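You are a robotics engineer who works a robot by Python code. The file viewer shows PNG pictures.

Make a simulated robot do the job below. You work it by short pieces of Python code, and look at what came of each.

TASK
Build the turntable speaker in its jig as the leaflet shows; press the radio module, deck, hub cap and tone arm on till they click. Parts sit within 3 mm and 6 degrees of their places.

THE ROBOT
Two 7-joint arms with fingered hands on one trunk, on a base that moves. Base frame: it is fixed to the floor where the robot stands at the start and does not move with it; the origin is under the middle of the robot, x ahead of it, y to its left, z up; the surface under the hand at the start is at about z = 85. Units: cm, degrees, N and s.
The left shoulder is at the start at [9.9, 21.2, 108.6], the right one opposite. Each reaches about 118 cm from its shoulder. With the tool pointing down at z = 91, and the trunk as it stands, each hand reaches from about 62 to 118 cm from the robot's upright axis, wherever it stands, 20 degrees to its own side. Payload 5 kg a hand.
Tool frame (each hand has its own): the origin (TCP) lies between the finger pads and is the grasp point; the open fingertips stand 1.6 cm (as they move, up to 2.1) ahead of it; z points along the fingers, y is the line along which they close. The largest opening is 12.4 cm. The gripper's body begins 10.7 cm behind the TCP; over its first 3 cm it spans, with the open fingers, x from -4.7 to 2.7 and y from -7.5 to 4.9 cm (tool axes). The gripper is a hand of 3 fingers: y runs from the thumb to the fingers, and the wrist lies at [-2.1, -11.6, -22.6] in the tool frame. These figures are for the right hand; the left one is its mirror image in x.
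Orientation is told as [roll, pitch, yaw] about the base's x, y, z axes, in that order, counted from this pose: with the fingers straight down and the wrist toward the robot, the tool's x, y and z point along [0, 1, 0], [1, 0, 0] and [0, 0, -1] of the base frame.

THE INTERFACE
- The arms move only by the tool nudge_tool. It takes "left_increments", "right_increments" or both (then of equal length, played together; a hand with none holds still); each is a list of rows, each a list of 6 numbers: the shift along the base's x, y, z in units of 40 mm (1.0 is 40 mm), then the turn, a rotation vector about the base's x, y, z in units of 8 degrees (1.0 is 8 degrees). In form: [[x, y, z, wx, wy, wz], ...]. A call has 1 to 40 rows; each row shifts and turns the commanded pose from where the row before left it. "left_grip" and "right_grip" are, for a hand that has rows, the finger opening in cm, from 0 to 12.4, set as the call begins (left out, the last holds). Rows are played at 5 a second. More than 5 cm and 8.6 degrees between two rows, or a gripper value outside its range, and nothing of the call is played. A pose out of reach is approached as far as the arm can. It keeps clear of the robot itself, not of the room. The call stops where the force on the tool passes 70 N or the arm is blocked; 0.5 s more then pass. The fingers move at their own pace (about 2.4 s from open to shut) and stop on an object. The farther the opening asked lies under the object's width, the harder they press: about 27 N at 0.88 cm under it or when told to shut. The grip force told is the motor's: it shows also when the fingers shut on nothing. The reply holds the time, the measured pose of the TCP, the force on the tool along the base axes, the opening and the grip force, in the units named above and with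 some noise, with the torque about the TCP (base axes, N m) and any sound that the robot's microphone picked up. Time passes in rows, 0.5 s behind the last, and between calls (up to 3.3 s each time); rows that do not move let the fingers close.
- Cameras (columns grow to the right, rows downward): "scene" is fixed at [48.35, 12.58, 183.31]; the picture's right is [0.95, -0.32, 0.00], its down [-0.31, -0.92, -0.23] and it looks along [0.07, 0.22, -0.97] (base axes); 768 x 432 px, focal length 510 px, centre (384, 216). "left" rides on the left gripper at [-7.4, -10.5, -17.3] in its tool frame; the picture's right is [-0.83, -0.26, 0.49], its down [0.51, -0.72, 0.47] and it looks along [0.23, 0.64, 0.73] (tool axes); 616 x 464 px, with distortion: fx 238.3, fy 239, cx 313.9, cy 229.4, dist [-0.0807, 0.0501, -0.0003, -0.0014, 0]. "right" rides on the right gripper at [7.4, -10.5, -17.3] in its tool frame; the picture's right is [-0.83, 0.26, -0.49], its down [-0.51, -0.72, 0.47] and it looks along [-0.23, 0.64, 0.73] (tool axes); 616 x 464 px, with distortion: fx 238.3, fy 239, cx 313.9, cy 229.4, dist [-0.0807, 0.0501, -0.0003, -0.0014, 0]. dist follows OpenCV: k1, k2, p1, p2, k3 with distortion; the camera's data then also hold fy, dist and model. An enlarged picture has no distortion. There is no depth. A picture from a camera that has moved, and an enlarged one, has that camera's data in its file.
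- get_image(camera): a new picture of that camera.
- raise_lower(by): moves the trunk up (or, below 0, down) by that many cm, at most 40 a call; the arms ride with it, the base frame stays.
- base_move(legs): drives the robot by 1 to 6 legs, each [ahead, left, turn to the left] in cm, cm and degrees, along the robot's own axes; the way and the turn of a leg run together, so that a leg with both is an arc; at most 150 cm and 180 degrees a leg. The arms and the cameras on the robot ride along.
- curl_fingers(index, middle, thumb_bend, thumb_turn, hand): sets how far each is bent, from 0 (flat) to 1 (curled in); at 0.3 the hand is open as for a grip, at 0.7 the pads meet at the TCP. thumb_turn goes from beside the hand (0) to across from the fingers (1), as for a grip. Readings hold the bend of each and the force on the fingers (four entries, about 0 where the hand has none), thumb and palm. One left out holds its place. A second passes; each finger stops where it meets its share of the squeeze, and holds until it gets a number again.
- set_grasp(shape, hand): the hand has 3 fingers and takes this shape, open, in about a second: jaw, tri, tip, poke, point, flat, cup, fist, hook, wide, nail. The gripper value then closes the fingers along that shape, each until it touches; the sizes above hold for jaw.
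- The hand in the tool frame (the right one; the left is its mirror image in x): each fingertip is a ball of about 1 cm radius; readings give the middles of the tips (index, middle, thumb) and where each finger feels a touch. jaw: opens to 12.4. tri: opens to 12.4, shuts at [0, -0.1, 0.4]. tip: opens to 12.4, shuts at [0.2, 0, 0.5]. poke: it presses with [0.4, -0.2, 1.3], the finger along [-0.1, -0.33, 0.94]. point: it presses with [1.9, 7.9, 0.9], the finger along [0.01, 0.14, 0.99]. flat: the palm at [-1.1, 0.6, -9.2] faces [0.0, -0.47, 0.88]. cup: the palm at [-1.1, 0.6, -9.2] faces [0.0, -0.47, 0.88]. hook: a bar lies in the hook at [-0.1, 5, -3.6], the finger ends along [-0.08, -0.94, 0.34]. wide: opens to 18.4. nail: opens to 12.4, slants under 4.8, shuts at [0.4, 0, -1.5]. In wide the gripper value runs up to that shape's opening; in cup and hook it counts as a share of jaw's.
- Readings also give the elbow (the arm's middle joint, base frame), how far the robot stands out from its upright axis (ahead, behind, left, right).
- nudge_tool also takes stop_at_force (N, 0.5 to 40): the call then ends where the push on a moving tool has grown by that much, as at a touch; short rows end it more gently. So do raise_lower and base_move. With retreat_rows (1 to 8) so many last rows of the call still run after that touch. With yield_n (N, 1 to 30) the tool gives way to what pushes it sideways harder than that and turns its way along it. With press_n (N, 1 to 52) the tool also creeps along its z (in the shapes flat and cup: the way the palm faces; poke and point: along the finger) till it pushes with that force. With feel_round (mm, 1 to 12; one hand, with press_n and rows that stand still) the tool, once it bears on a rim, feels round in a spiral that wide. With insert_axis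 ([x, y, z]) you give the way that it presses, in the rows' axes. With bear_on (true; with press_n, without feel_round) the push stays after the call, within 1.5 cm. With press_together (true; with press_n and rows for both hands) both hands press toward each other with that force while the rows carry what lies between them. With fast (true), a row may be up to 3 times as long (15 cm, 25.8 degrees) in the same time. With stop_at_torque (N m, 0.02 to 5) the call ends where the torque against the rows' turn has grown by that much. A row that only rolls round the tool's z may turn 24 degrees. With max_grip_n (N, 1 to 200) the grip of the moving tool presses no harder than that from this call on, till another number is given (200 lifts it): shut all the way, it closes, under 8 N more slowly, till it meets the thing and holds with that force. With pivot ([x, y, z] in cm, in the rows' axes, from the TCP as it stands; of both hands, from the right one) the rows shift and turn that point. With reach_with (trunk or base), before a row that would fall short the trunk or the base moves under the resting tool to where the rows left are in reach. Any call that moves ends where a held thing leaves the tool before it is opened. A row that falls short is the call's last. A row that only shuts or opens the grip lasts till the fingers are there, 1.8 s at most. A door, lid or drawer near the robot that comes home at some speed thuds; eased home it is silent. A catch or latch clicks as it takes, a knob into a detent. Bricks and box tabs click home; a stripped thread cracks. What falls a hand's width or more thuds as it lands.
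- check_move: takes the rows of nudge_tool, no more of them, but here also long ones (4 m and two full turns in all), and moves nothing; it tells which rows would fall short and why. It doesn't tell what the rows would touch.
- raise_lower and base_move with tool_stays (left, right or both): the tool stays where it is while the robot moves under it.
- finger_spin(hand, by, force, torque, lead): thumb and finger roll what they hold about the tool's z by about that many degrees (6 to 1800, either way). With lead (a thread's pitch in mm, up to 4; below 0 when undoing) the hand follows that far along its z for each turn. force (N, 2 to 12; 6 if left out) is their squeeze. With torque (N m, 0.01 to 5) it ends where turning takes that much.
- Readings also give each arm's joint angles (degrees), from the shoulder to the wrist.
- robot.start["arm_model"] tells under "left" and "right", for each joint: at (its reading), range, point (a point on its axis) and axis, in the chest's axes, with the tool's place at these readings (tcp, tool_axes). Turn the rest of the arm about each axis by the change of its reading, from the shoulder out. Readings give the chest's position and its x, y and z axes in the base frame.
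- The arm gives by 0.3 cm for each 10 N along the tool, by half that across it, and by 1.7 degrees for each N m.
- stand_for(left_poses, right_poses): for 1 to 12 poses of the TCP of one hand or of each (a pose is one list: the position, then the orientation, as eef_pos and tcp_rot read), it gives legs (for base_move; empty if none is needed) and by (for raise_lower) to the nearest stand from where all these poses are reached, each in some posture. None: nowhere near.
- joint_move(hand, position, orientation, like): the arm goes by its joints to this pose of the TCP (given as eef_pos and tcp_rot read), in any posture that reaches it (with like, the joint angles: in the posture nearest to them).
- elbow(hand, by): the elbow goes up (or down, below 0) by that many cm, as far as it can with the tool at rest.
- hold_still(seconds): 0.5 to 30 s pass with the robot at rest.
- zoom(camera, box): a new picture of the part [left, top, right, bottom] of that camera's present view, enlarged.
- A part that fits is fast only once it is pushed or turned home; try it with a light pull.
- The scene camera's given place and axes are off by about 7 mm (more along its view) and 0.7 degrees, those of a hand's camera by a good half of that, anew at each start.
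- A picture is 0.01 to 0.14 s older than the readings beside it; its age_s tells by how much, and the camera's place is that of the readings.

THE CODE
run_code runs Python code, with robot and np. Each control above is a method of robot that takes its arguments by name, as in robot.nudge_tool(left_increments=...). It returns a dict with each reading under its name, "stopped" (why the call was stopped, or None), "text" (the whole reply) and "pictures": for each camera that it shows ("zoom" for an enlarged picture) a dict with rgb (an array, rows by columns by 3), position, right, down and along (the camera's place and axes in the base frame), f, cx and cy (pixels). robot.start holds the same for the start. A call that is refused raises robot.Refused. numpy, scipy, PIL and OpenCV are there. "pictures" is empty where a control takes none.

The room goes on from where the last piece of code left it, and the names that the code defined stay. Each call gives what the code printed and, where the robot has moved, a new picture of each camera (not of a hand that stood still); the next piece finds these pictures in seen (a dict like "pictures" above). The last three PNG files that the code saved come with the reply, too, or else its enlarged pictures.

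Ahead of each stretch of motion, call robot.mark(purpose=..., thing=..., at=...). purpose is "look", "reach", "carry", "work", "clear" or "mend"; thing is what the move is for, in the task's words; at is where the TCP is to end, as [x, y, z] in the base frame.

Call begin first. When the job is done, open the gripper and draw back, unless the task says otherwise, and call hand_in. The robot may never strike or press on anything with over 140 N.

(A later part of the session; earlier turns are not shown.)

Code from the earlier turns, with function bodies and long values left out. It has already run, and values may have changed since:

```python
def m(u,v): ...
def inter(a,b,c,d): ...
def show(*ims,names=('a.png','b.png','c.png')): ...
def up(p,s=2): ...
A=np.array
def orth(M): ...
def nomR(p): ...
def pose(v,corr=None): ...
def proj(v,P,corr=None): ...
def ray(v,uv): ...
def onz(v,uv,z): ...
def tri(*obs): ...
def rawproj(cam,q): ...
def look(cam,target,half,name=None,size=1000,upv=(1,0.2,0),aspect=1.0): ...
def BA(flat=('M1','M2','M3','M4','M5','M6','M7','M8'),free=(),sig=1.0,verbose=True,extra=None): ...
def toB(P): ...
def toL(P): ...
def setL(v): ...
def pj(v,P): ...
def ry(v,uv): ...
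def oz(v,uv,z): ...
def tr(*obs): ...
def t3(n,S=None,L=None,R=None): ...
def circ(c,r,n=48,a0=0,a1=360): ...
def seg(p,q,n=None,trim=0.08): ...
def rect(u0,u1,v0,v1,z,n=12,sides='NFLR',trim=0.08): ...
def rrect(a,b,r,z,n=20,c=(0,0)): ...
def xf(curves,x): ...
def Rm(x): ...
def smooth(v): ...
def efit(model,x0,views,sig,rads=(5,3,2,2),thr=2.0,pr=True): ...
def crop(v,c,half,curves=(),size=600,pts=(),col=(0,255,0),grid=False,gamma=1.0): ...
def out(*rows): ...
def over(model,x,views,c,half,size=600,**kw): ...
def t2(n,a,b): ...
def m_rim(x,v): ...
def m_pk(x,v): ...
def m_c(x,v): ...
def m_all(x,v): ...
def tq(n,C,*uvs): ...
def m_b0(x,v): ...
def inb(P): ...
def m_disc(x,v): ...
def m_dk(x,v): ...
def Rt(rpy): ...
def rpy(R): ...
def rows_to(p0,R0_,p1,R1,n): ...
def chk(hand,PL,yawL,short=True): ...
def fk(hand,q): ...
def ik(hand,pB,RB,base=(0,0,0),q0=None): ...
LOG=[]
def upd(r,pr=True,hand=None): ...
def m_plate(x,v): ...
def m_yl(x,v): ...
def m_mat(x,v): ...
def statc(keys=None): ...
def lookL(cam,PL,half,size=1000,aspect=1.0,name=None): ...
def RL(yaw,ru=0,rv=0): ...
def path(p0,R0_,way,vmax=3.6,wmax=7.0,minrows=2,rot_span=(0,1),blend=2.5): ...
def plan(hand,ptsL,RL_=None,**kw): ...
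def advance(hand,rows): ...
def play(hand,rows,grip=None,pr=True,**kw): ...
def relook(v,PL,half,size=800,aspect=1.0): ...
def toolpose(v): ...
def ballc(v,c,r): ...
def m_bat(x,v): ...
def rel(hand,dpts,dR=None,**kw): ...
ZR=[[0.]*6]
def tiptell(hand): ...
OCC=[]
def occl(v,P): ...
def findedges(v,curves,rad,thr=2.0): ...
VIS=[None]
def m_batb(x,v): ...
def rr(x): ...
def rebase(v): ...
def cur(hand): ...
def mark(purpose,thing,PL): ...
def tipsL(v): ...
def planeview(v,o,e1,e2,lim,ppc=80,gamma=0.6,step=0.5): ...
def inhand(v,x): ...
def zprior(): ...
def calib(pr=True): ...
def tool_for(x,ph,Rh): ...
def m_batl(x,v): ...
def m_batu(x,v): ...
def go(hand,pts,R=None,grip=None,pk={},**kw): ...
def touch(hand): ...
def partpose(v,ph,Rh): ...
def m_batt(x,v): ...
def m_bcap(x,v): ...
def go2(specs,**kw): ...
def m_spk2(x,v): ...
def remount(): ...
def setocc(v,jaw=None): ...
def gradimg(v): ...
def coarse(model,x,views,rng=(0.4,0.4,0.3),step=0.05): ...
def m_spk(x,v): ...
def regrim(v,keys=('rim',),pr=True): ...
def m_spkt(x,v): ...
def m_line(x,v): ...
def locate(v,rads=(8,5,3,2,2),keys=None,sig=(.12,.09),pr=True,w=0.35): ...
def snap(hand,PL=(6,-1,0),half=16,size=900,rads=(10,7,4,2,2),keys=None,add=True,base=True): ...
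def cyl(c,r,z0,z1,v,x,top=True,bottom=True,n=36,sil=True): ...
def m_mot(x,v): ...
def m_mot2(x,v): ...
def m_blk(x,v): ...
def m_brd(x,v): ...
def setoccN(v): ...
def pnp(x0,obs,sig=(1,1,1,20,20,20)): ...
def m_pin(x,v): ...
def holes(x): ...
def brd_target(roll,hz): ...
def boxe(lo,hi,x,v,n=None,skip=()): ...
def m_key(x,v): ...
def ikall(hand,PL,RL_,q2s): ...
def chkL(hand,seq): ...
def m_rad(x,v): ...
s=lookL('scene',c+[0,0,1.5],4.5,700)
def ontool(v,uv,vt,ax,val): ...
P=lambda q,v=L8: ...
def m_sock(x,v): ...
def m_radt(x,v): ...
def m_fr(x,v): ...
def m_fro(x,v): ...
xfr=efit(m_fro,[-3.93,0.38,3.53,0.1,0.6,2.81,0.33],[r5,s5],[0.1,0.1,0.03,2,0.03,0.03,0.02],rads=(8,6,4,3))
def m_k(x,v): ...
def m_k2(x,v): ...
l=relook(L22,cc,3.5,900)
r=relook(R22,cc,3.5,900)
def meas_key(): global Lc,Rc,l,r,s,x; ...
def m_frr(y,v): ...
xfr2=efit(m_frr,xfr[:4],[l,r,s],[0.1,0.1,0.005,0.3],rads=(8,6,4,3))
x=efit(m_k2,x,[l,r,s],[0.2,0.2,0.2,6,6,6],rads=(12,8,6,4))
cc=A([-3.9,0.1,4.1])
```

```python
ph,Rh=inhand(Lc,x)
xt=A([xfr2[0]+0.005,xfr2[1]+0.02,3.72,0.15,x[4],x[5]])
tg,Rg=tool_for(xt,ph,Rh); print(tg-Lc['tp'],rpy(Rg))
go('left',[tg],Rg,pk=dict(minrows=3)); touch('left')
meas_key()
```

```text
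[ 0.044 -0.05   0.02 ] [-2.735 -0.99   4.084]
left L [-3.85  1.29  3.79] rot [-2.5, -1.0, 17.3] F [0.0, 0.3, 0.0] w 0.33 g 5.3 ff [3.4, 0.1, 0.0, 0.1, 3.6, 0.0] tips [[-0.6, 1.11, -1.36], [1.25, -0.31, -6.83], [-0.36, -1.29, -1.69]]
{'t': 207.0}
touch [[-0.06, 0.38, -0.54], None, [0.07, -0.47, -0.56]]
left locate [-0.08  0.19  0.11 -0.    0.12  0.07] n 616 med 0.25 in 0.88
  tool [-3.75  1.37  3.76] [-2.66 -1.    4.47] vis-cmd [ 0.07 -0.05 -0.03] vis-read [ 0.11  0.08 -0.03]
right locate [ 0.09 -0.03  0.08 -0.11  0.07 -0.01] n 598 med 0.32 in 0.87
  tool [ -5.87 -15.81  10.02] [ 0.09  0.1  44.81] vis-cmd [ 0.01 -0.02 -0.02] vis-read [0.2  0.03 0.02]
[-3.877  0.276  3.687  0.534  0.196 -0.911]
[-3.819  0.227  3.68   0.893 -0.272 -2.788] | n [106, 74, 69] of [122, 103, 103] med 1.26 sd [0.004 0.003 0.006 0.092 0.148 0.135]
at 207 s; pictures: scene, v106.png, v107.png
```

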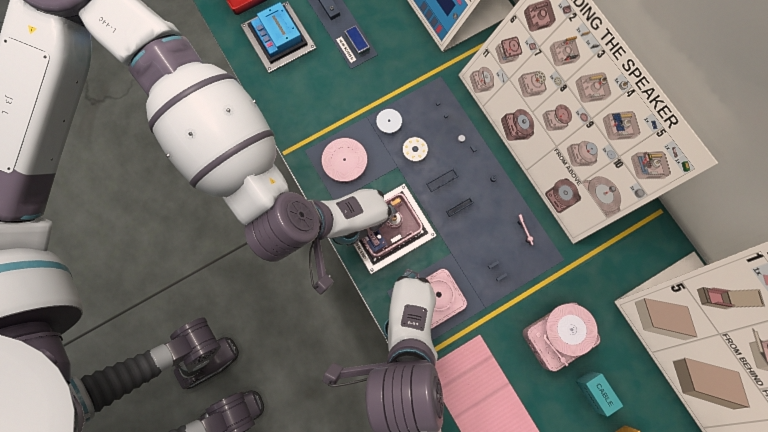

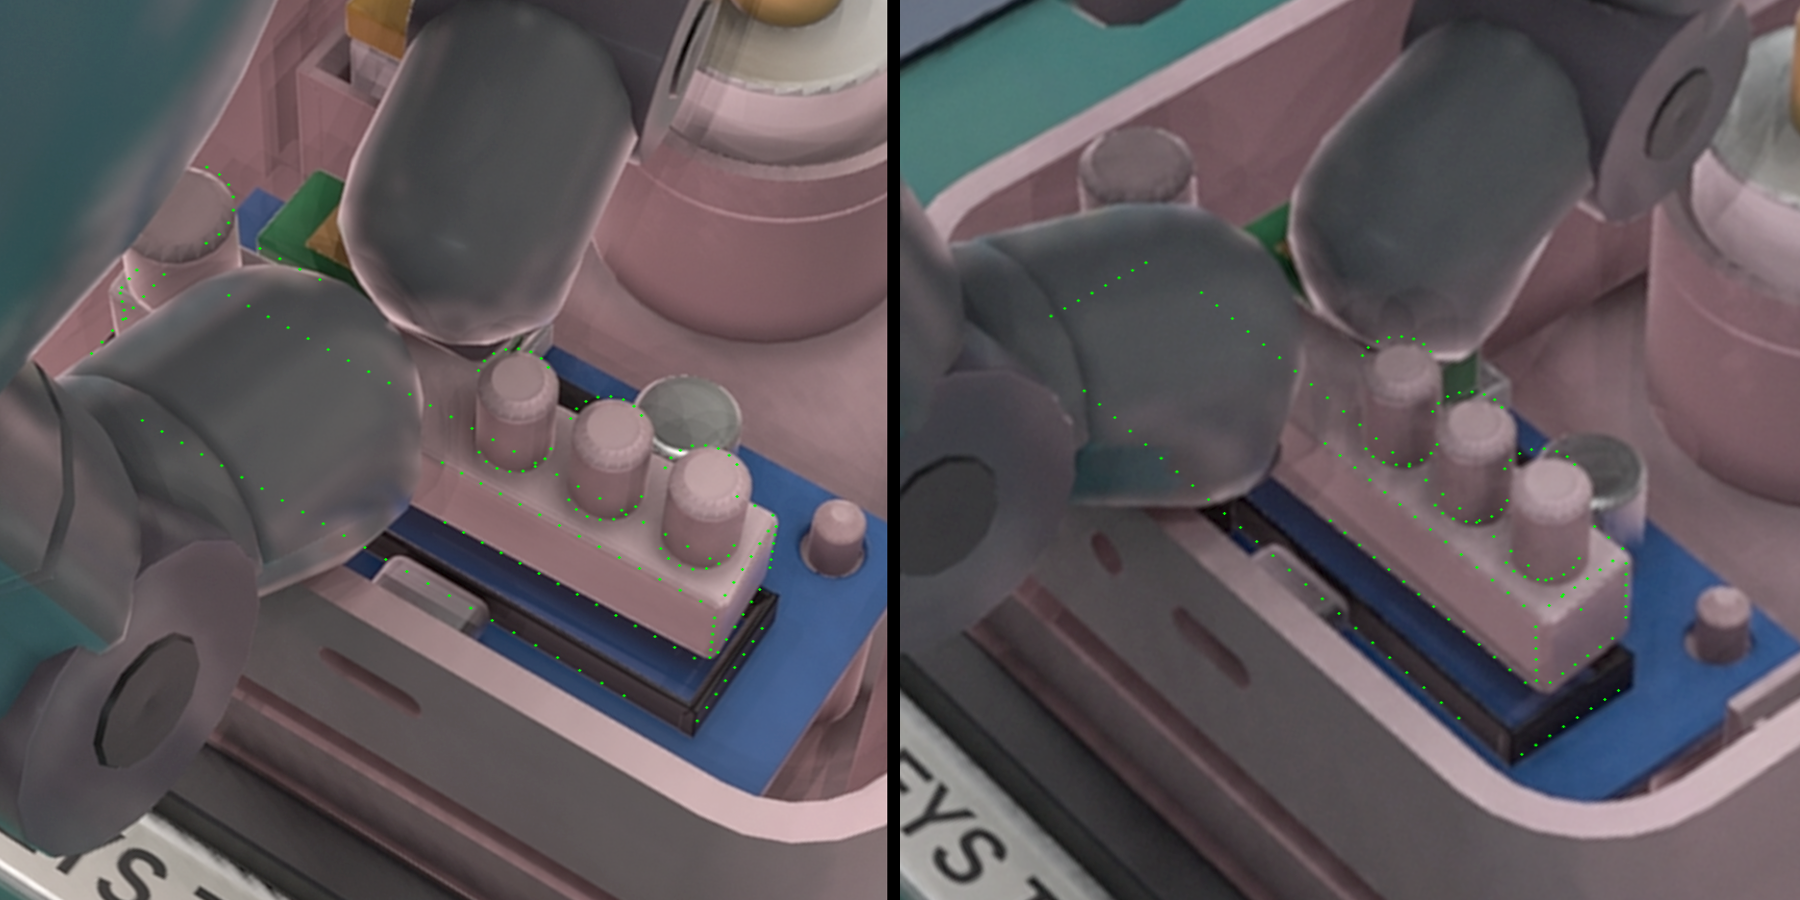

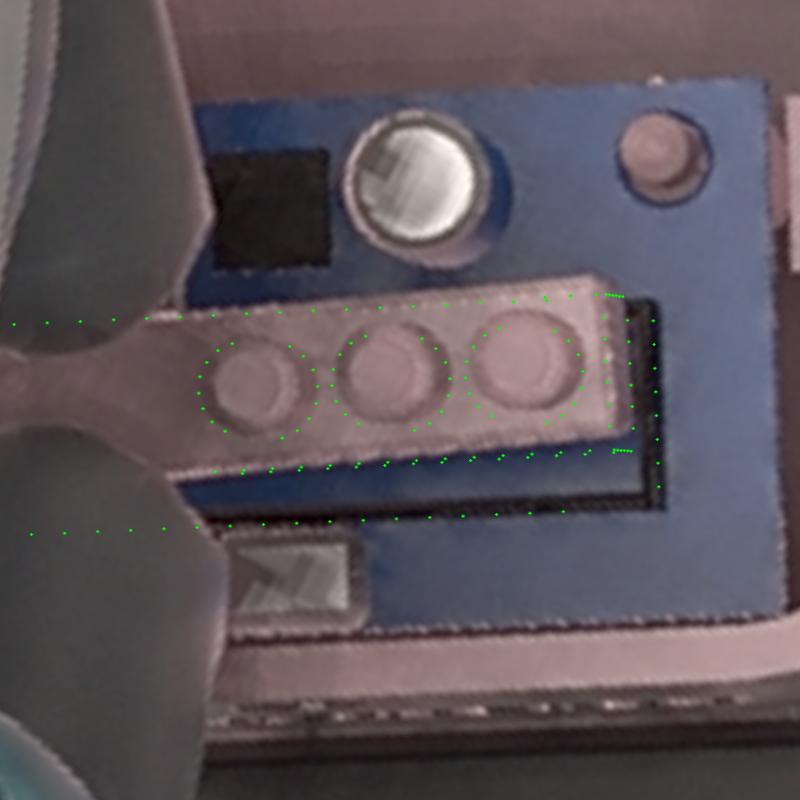

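```python
x=A([-3.83,0.25,3.68,3.3,0,-2]); VIS[0]=x
x=efit(m_k2,x,[l,r,s],[0.2,0.2,0.2,6,6,6],rads=(12,8,6,4)); VIS[0]=x
out([crop(l,cc,3.4,m_k2(x,l),900,gamma=0.75),crop(r,cc,3.4,m_k2(x,r),900,gamma=0.75)],[crop(s,cc+[0,-1.2,0],2.3,m_k2(x,s)+m_frr(xfr2,s),800,gamma=0.75)])
print(inhand(Lc,x)[0])
for g in LOG[-7:]: print(g['t'],g['left_bend'],g['left_width'],g['left_grasp_force'],g['left_finger forces'],g['left_fingertips'][0],g['left_fingertips'][2],g.get('left_touch'),g['left_wrist_force'])
```

```text
[-3.801  0.257  3.608  2.49   1.165 -2.064] | n [118, 89, 92] of [122, 103, 103] med 1.13 sd [0.004 0.002 0.004 0.077 0.116 0.13 ]
[-1.095 -0.145  0.197]
197.9 [0.74, 0.99, 0.51, 1.0] 0.33 4.7 [4.0, 0.0, 0.0, 0.0, 4.0, 0.1] [-0.6, 1.11, -1.36] [-0.31, -1.3, -1.75] [[0.0, 0.39, -0.65], None, [0.18, -0.51, -0.64]] [-0.1, 0.3, 0.4]
198.9 [0.74, 0.99, 0.51, 1.0] 0.33 5.3 [4.0, 0.0, 0.1, 0.1, 4.0, 0.1] [-0.6, 1.11, -1.36] [-0.31, -1.3, -1.75] [[0.07, 0.4, -0.57], None, [0.18, -0.5, -0.71]] [0.1, -0.6, 0.4]
203.0 [0.74, 0.99, 0.51, 1.0] 0.33 5.0 [3.8, 0.0, 0.0, 0.0, 4.0, 0.0] [-0.6, 1.11, -1.36] [-0.22, -1.22, -1.65] [[0.01, 0.4, -0.64], None, [0.14, -0.48, -0.69]] [0.1, 0.5, 0.1]
204.2 [0.74, 0.99, 0.51, 1.0] 0.33 5.1 [3.9, 0.1, 0.0, 0.1, 4.0, 0.0] [-0.6, 1.11, -1.36] [-0.22, -1.22, -1.65] [[0.07, 0.35, -0.59], None, [0.11, -0.46, -0.72]] [-0.3, -0.4, 0.1]
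205.2 [0.74, 0.99, 0.51, 1.0] 0.35 5.1 [4.3, 0.0, 0.0, 0.1, 3.9, 0.1] [-0.6, 1.11, -1.36] [-0.22, -1.22, -1.65] [[-0.04, 0.54, -0.62], None, [0.17, -0.44, -0.71]] [0.4, -0.4, 0.0]
206.1 [0.74, 0.99, 0.51, 1.0] 0.33 5.1 [3.5, 0.0, 0.0, 0.0, 3.9, 0.0] [-0.6, 1.11, -1.36] [-0.33, -1.24, -1.67] [[-0.15, 0.3, -0.6], None, [0.11, -0.53, -0.61]] [0.0, 0.5, 0.3]
207.0 [0.74, 0.99, 0.52, 1.0] 0.33 5.3 [3.4, 0.1, 0.0, 0.1, 3.6, 0.0] [-0.6, 1.11, -1.36] [-0.36, -1.29, -1.69] [[-0.06, 0.38, -0.54], None, [0.07, -0.47, -0.56]] [0.0, 0.3, 0.0]
at 207 s; pictures: v108.png, v109.png
```

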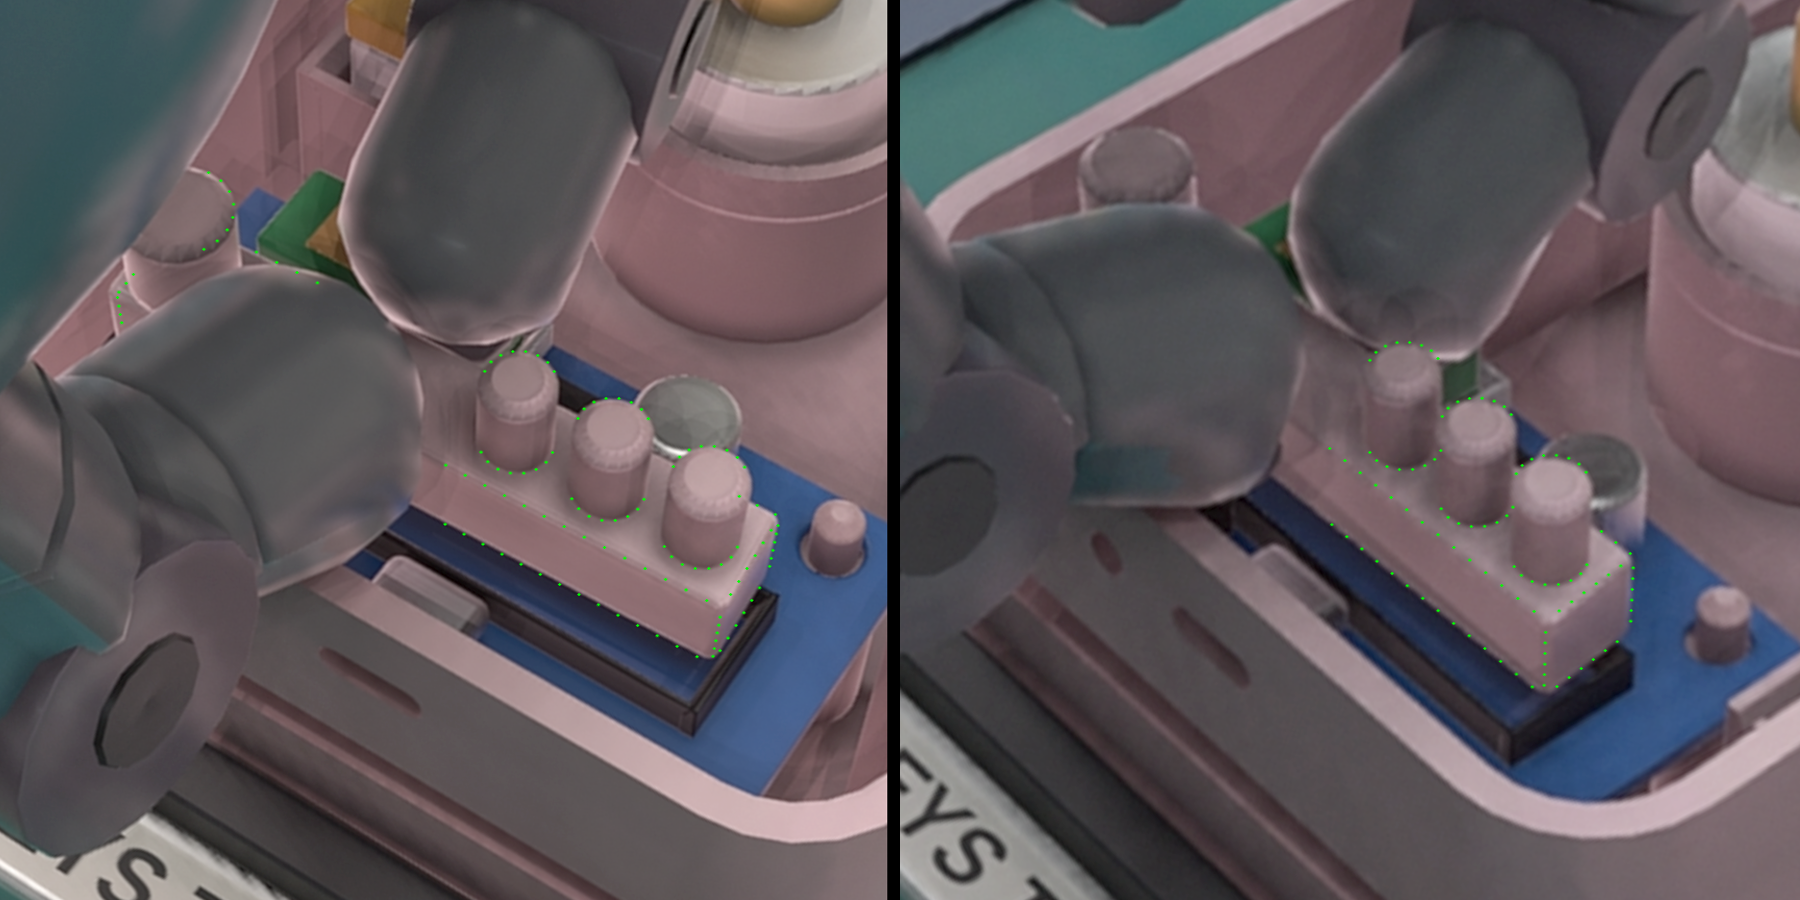

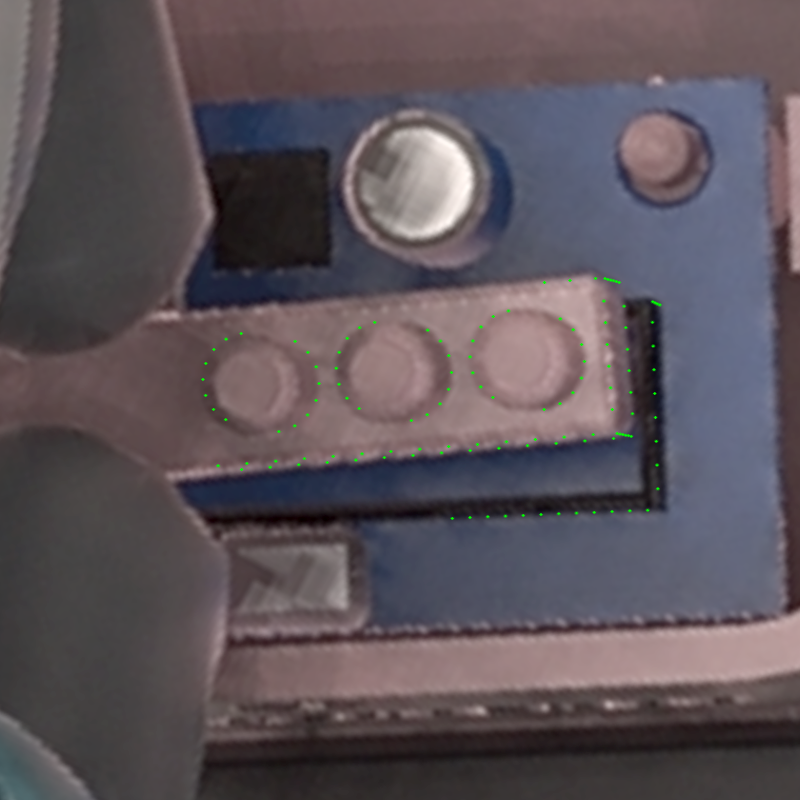

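```python
ph,Rh=inhand(Lc,x)
xt=A([xfr2[0]+0.0,xfr2[1]+0.02,3.61,-0.5,x[4],x[5]])
tg,Rg=tool_for(xt,ph,Rh); print(tg-Lc['tp'],rpy(Rg))
go('left',[tg],Rg,pk=dict(minrows=2)); touch('left')
def meas_key():
    global l,r,s,x,Lc,Rc
    OCC.clear()
    Lc=snap('left',(2,0,1),14); Rc=snap('right',(3,0,1),16)
    cc=A([-3.9,0.1,4.1])
    l=relook(Lc,cc,3.5,900); r=relook(Rc,cc,3.5,900); s=lookL('scene',cc+[0,-1.2,0],2.4,800)
    x=partpose(Lc,ph,Rh); print(x); VIS[0]=x
    x=coarse(m_k2,x,[l,r,s],(0.2,0.2,0.45),0.04); VIS[0]=x
    x=efit(m_k2,x,[l,r,s],[0.2,0.2,0.2,6,6,6],rads=(16,12,8,6,4)); VIS[0]=x
    out([crop(l,cc,3.4,m_k2(x,l),900,gamma=0.75),crop(r,cc,3.4,m_k2(x,r),900,gamma=0.75)],[crop(s,cc+[0,-1.2,0],2.3,m_k2(x,s),800,gamma=0.75)])
meas_key(); print(inhand(Lc,x)[0])
```

```text
[-0.104  0.069  0.004] [-2.554 -0.941  1.478]
left L [-4.01  1.22  3.72] rot [-2.6, -1.1, 14.2] F [-0.4, -0.1, -0.3] w 0.33 g 4.9 ff [3.5, 0.0, 0.0, 0.0, 3.5, 0.0] tips [[-0.6, 1.11, -1.36], [1.25, -0.31, -6.83], [-0.36, -1.29, -1.69]]
{'t': 207.7}
touch [[-0.12, 0.37, -0.56], None, [0.16, -0.54, -0.55]]
left locate [ 0.03  0.22  0.07  0.05 -0.01 -0.01] n 585 med 0.27 in 0.88
  tool [-3.87  1.45  3.84] [-2.6  -1.08  1.29] vis-cmd [-0.02  0.02  0.08] vis-read [0.14 0.23 0.12]
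right locate [ 0.09 -0.03  0.09 -0.11  0.08  0.01] n 587 med 0.28 in 0.86
  tool [ -5.89 -15.79  10.04] [ 0.09  0.11 44.82] vis-cmd [-0.02  0.02  0.02] vis-read [0.2  0.04 0.03]
[-3.987  0.347  3.691 -0.69   1.118 -2.21 ]
[-4.014  0.359  3.74  -0.031  2.348 -2.45 ] | n [119, 95, 94] of [122, 103, 103] med 0.97 sd [0.003 0.002 0.005 0.075 0.12  0.121]
[-1.085 -0.171  0.148]
at 208 s; pictures: scene, left, v110.png, v111.png
```

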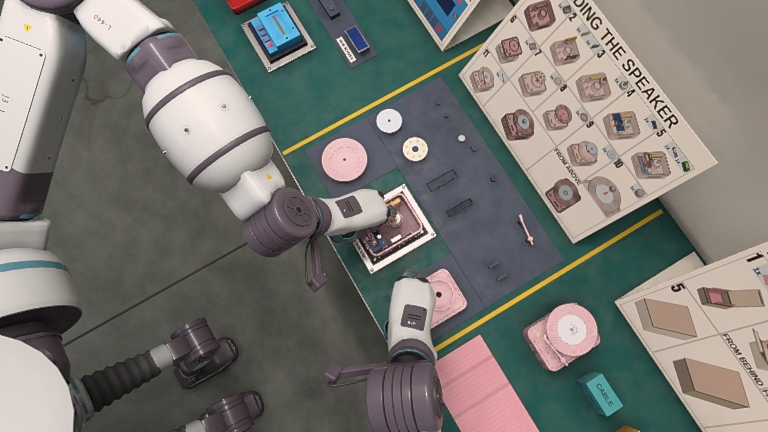

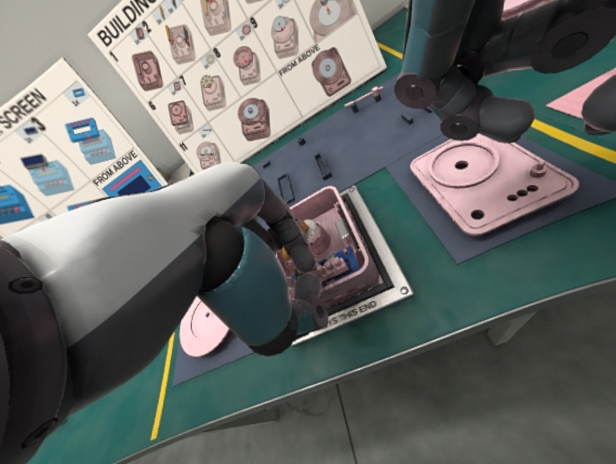

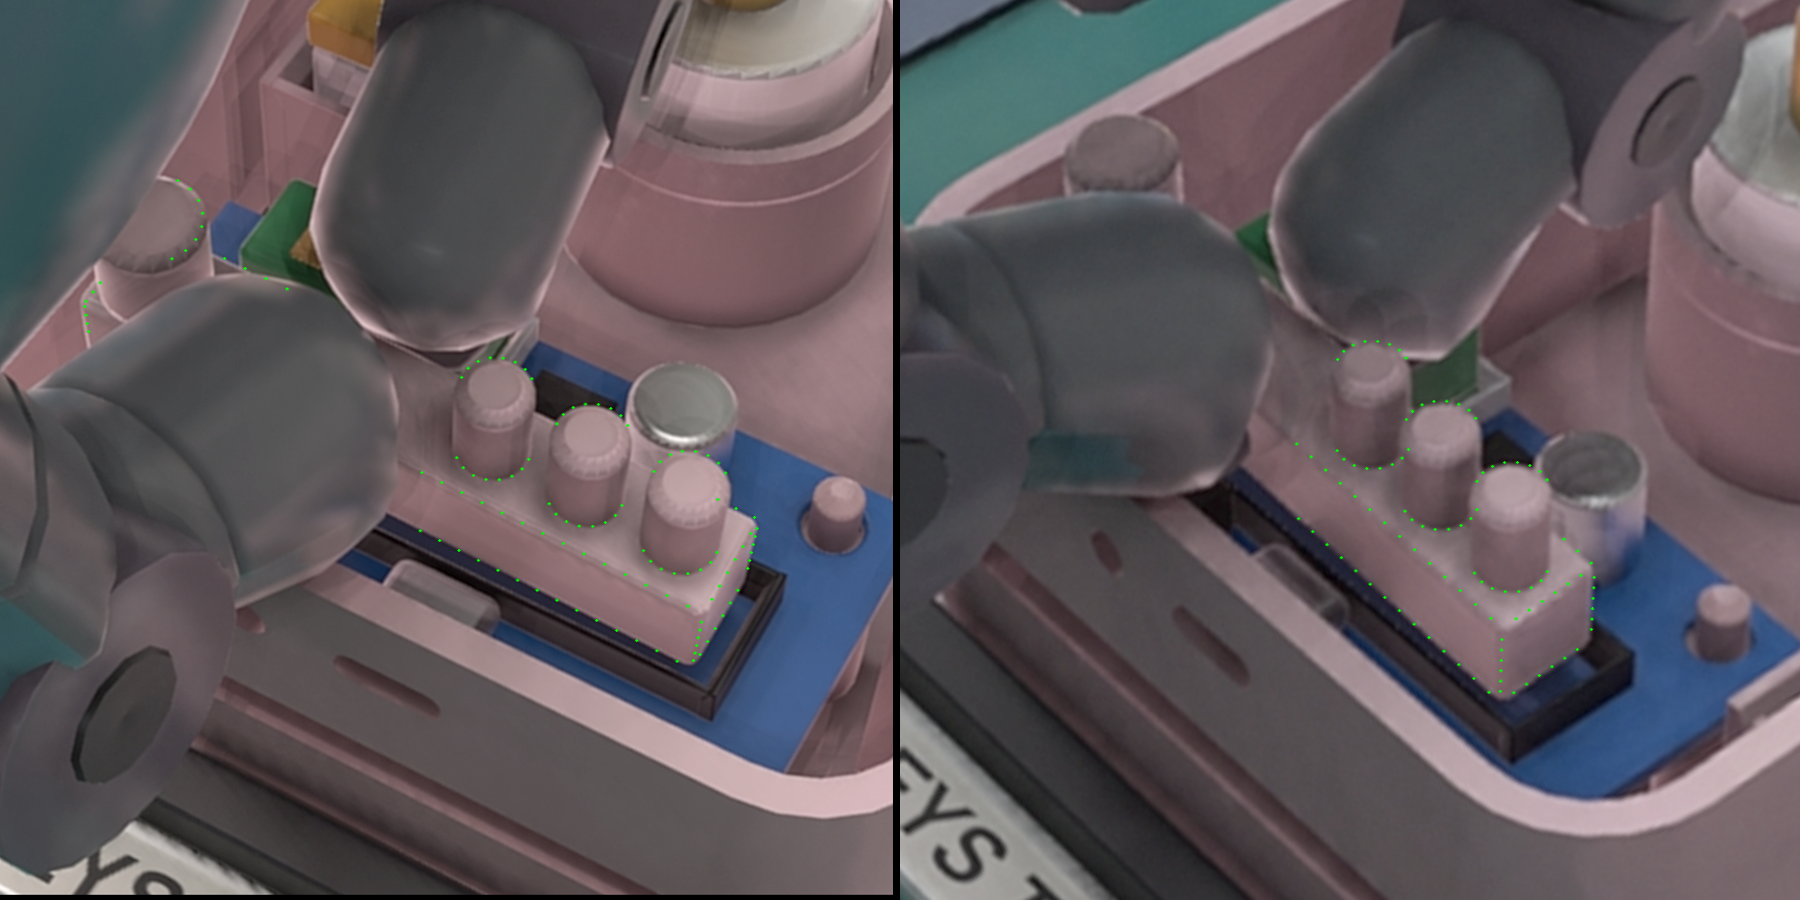

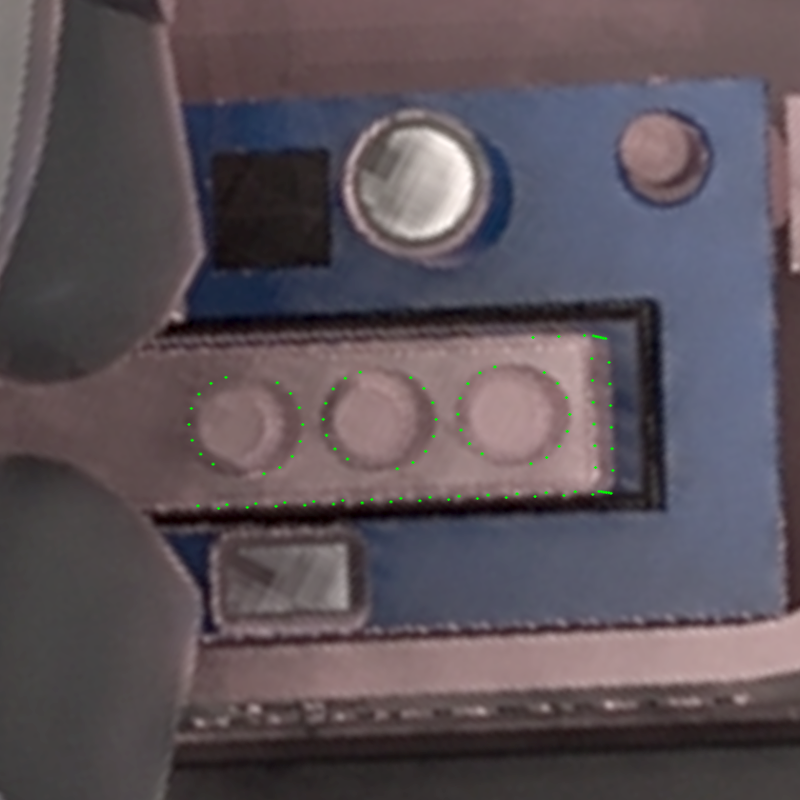

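```python
mark('clear','key strip',cur('left')[0]+[0,0,3])
play('left',ZR*2,grip=0.85); touch('left')
OCC.clear()
Lc=snap('left',(2,0,1),14); Rc=snap('right',(3,0,1),16)
l=relook(Lc,cc,3.5,900); r=relook(Rc,cc,3.5,900); s=lookL('scene',cc+[0,-1.2,0],2.4,800)
x=A([-3.96,0.32,3.2,0,0,0]); VIS[0]=x
out([crop(l,cc,3.4,m_k2(x,l),900,gamma=0.75),crop(r,cc,3.4,m_k2(x,r),900,gamma=0.75)],[crop(s,cc+[0,-1.2,0],2.3,m_k2(x,s),800,gamma=0.75)])
```

```text
left L [-4.02  1.21  3.7 ] rot [-2.6, -1.1, 14.3] F [0.1, -0.3, 0.1] w 0.8 g 0.1 ff [0.0, 0.1, 0.0, 0.0, 0.1, 0.0] tips [[-0.46, 1.48, -1.37], [1.16, -0.41, -5.77], [-0.29, -1.48, -1.57]]
{'t': 209.1}
touch None
left locate [ 0.03  0.22  0.07  0.05  0.01 -0.02] n 582 med 0.26 in 0.89
  tool [-3.87  1.44  3.82] [-2.62 -1.02  1.33] vis-cmd [-0.   -0.01 -0.02] vis-read [0.14 0.23 0.12]
right locate [ 0.1  -0.03  0.09 -0.11  0.09 -0.01] n 586 med 0.3 in 0.88
  tool [ -5.88 -15.79  10.03] [ 0.1   0.12 44.81] vis-cmd [ 0.01 -0.01 -0.01] vis-read [0.21 0.03 0.03]
at 209 s; pictures: scene, left, v112.png, v113.png
```

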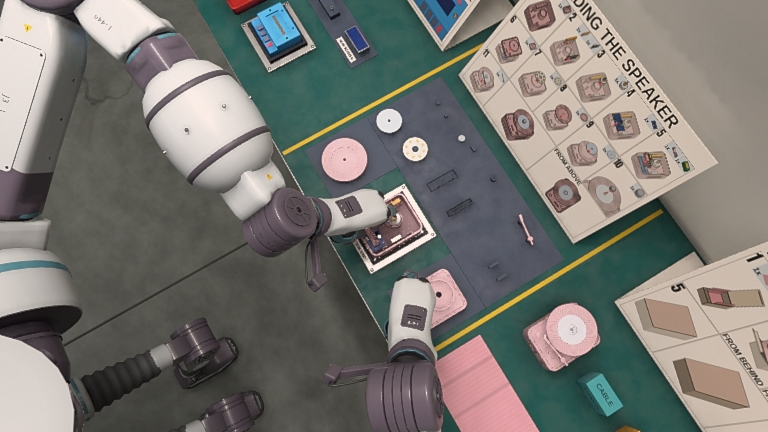

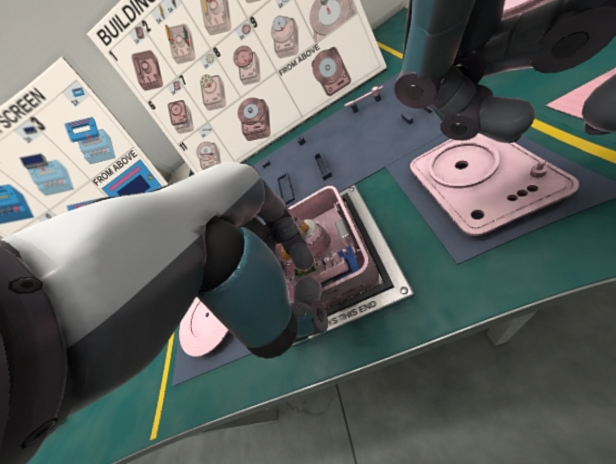

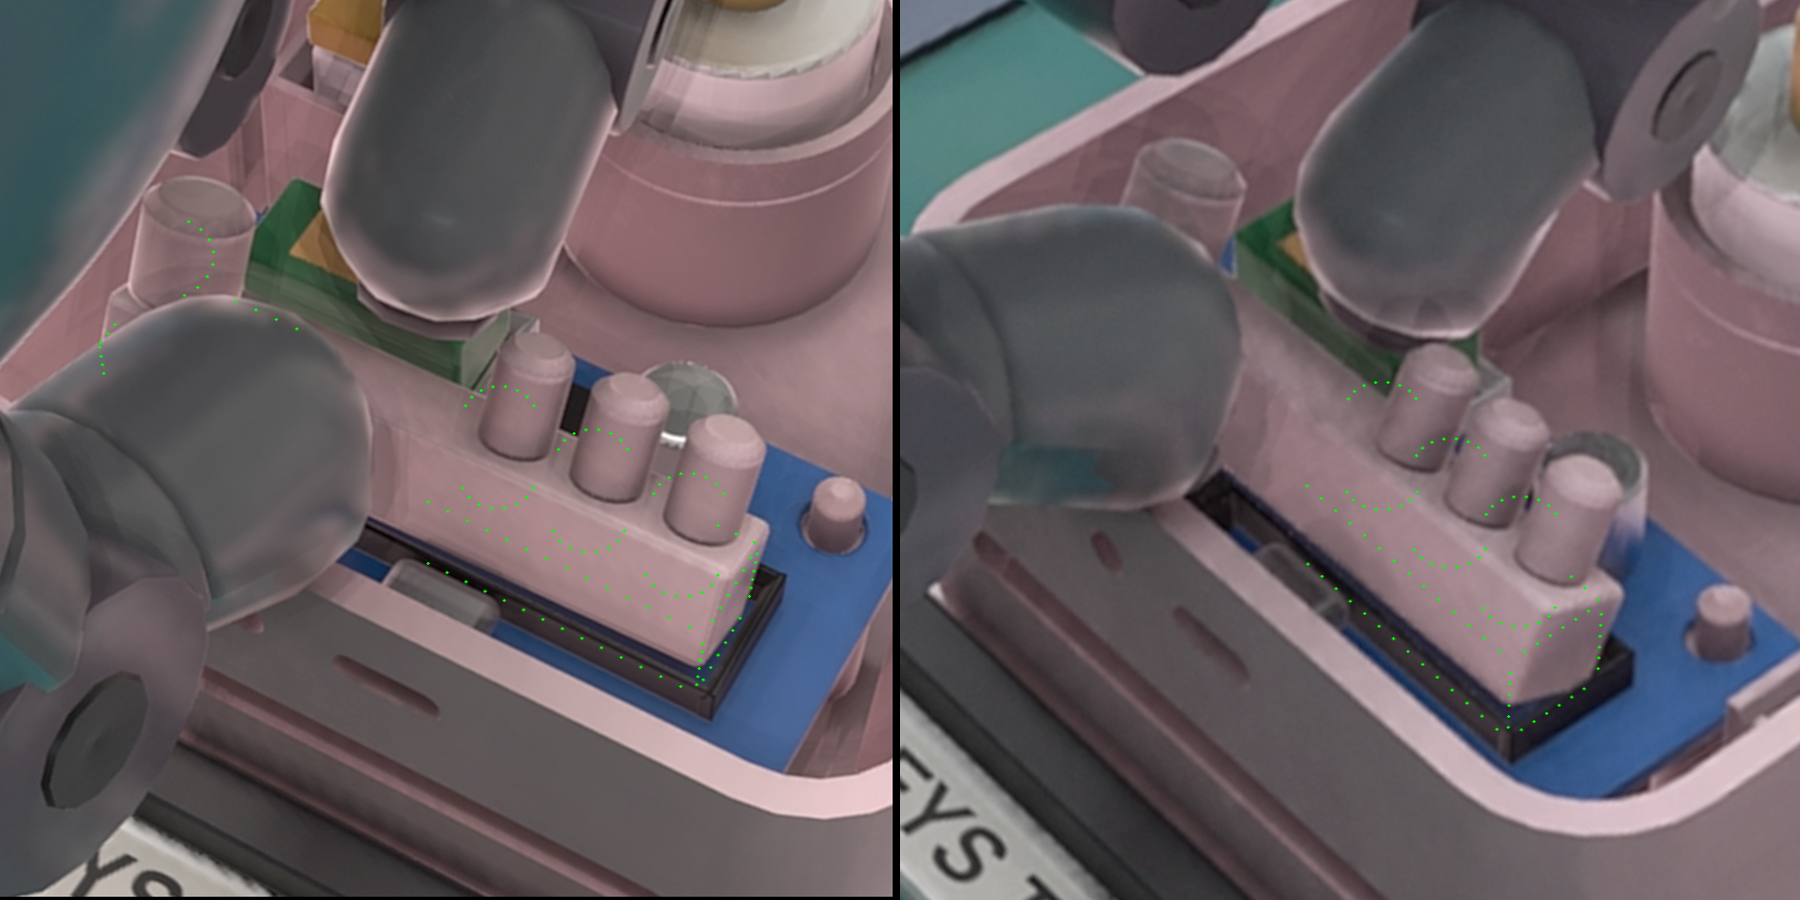

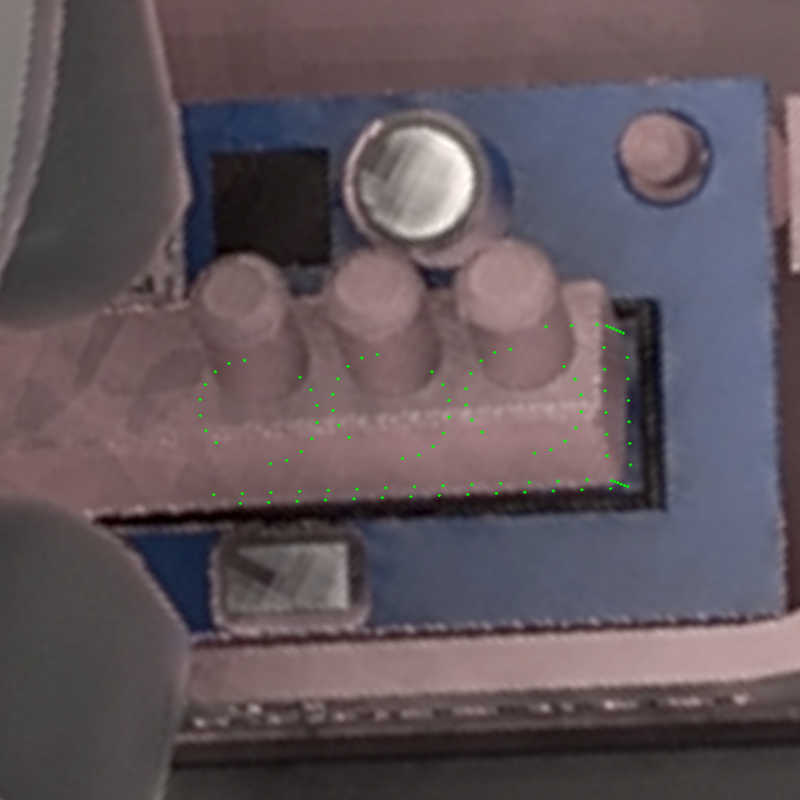

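```python
lc=crop(l,cc,3.4,size=900); rc=crop(r,cc,3.4,size=900); sc_=crop(s,cc+[0,-1.2,0],2.3,size=800)
obs=[(lc,[-0.44,-2.61,0.03],(702,664)),(lc,[-0.44,-2.61,0.92],(722,570)),(lc,[0.44,-2.61,0.92],(768,524)),(rc,[-0.44,-2.61,0.03],(612,699)),(rc,[-0.44,-2.61,0.92],(652,615)),(rc,[0.44,-2.61,0.92],(720,590)),
     (sc_,[-0.44,-2.61,0.92],(598,408)),(sc_,[0.44,-2.61,0.92],(602,283)),(lc,[0,2.279,1.745],(200,207)),(rc,[0,2.279,1.745],(290,170)),(sc_,[0,-0.664,1.745],(238,292)),(sc_,[0,-2.204,1.745],(505,276))]
x=pnp([-3.95,0.35,3.4,0,0,22],obs); VIS[0]=x
x=efit(m_k2,x,[l,r,s],[0.2,0.2,0.2,6,6,6],rads=(10,8,6,4)); VIS[0]=x
print(xf([A([[-0.445,-2.62,0],[0.445,-2.62,0],[-0.445,2.62,0],[0.445,2.62,0],[0.445,2.62,0.93],[-0.445,2.62,0.93],[0,2.28,1.745],[0,-0.66,1.745]])],x)[0].round(2))
out([crop(l,cc,3.4,m_k2(x,l),900,gamma=0.75),crop(r,cc,3.4,m_k2(x,r),900,gamma=0.75)],[crop(s,cc+[0,-1.2,0],2.3,m_k2(x,s),800,gamma=0.75)])
```

```text
pnp [-4.119  0.306  3.393  1.31  -1.255 26.856] 9.1
[-4.093  0.315  3.389  0.529 -0.848 26.476] | n [117, 92, 91] of [122, 103, 103] med 0.91 sd [0.003 0.002 0.005 0.11  0.101 0.148]
[[-4.46 -2.31  3.61]
 [-3.66 -2.3   3.22]
 [-4.52  2.93  3.56]
 [-3.73  2.94  3.16]
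 [-3.31  2.95  4.  ]
 [-4.11  2.95  4.39]
 [-3.34  2.62  4.93]
 [-3.31 -0.32  4.96]]
at 209 s; pictures: v114.png, v115.png
```

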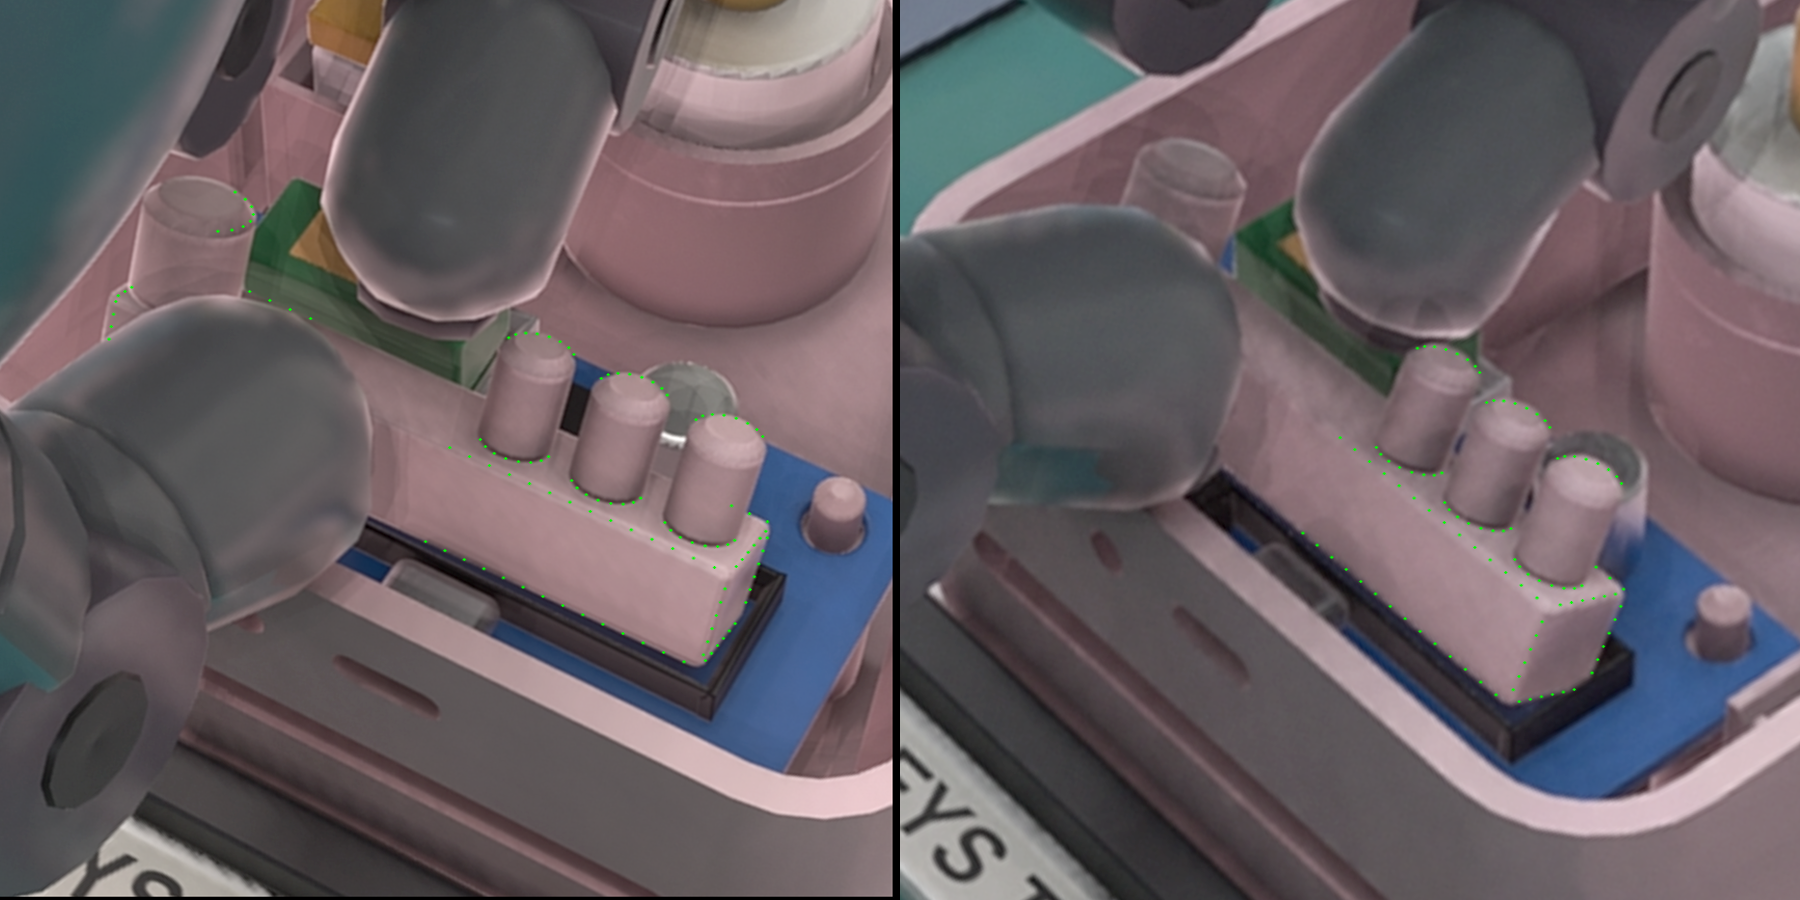

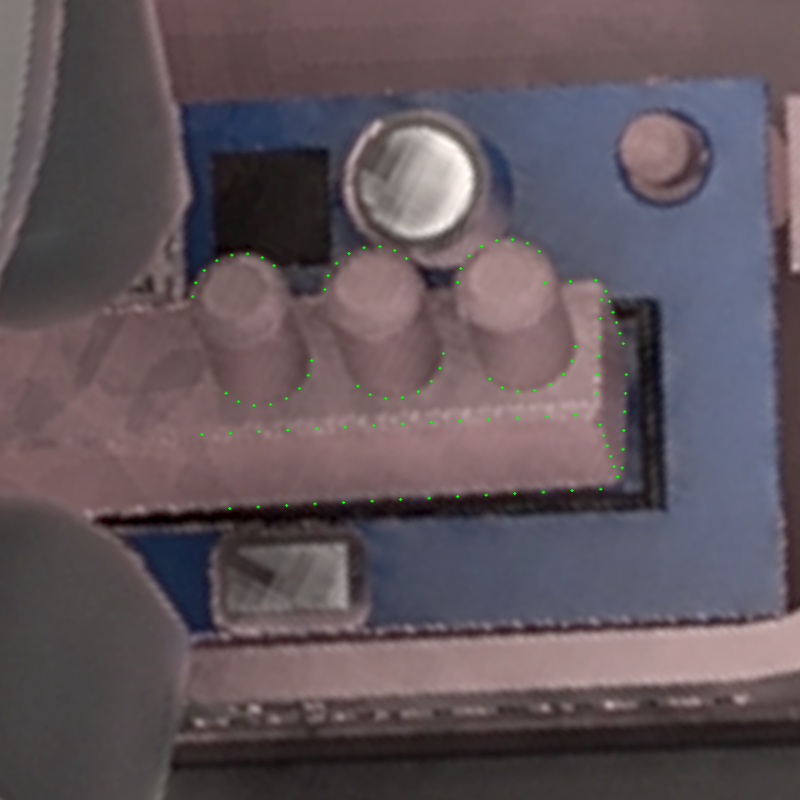

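```python
xk5=x.copy()
Rg=RL(1.0,-1,0); tg=A([-3.47,3.09,4.08])
mark('mend','key strip',tg)
p0=cur('left')[0]
go('left',[[tg[0]+0.03,p0[1]+0.25,tg[2]],tg],Rg,pk=dict(vmax=0.5,minrows=5,blend=0.2),stop_at_force=3); touch('left')
OCC.clear()
Lc=snap('left',(2,0,1),14); Rc=snap('right',(3,0,1),16)
cc=A([-3.9,0.8,4.3])
l=relook(Lc,cc,3.5,900); r=relook(Rc,cc,3.5,900); s=lookL('scene',cc+[0,-0.8,0],3.2,800)
VIS[0]=x
out([crop(l,cc,3.4,m_k2(x,l),900,gamma=0.75),crop(r,cc,3.4,m_k2(x,r),900,gamma=0.75)],[crop(s,cc+[0,-0.8,0],3.1,m_k2(x,s),800,gamma=0.75)])
```

```text
left L [-3.6   2.82  4.01] rot [-1.1, 0.1, 14.1] F [0.0, -1.0, -0.3] w 0.81 g 0.1 ff [0.1, 0.0, 0.0, 0.0, 0.0, 0.0] tips [[-0.46, 1.48, -1.37], [1.13, -0.4, -5.69], [-0.29, -1.48, -1.57]]
{'t': 210.5}
touch None
left locate [-0.08  0.15  0.    0.02 -0.04  0.03] n 627 med 0.29 in 0.86
  tool [-3.48  3.01  4.08] [-1.26  0.05  0.99] vis-cmd [-0.01 -0.08  0.  ] vis-read [0.13 0.2  0.07]
right locate [ 0.11 -0.03  0.08 -0.11  0.08  0.01] n 627 med 0.29 in 0.85
  tool [ -5.86 -15.81  10.02] [ 0.1   0.11 44.83] vis-cmd [ 0.01 -0.01 -0.02] vis-read [0.22 0.03 0.01]
at 211 s; pictures: scene, left, v116.png, v117.png
```

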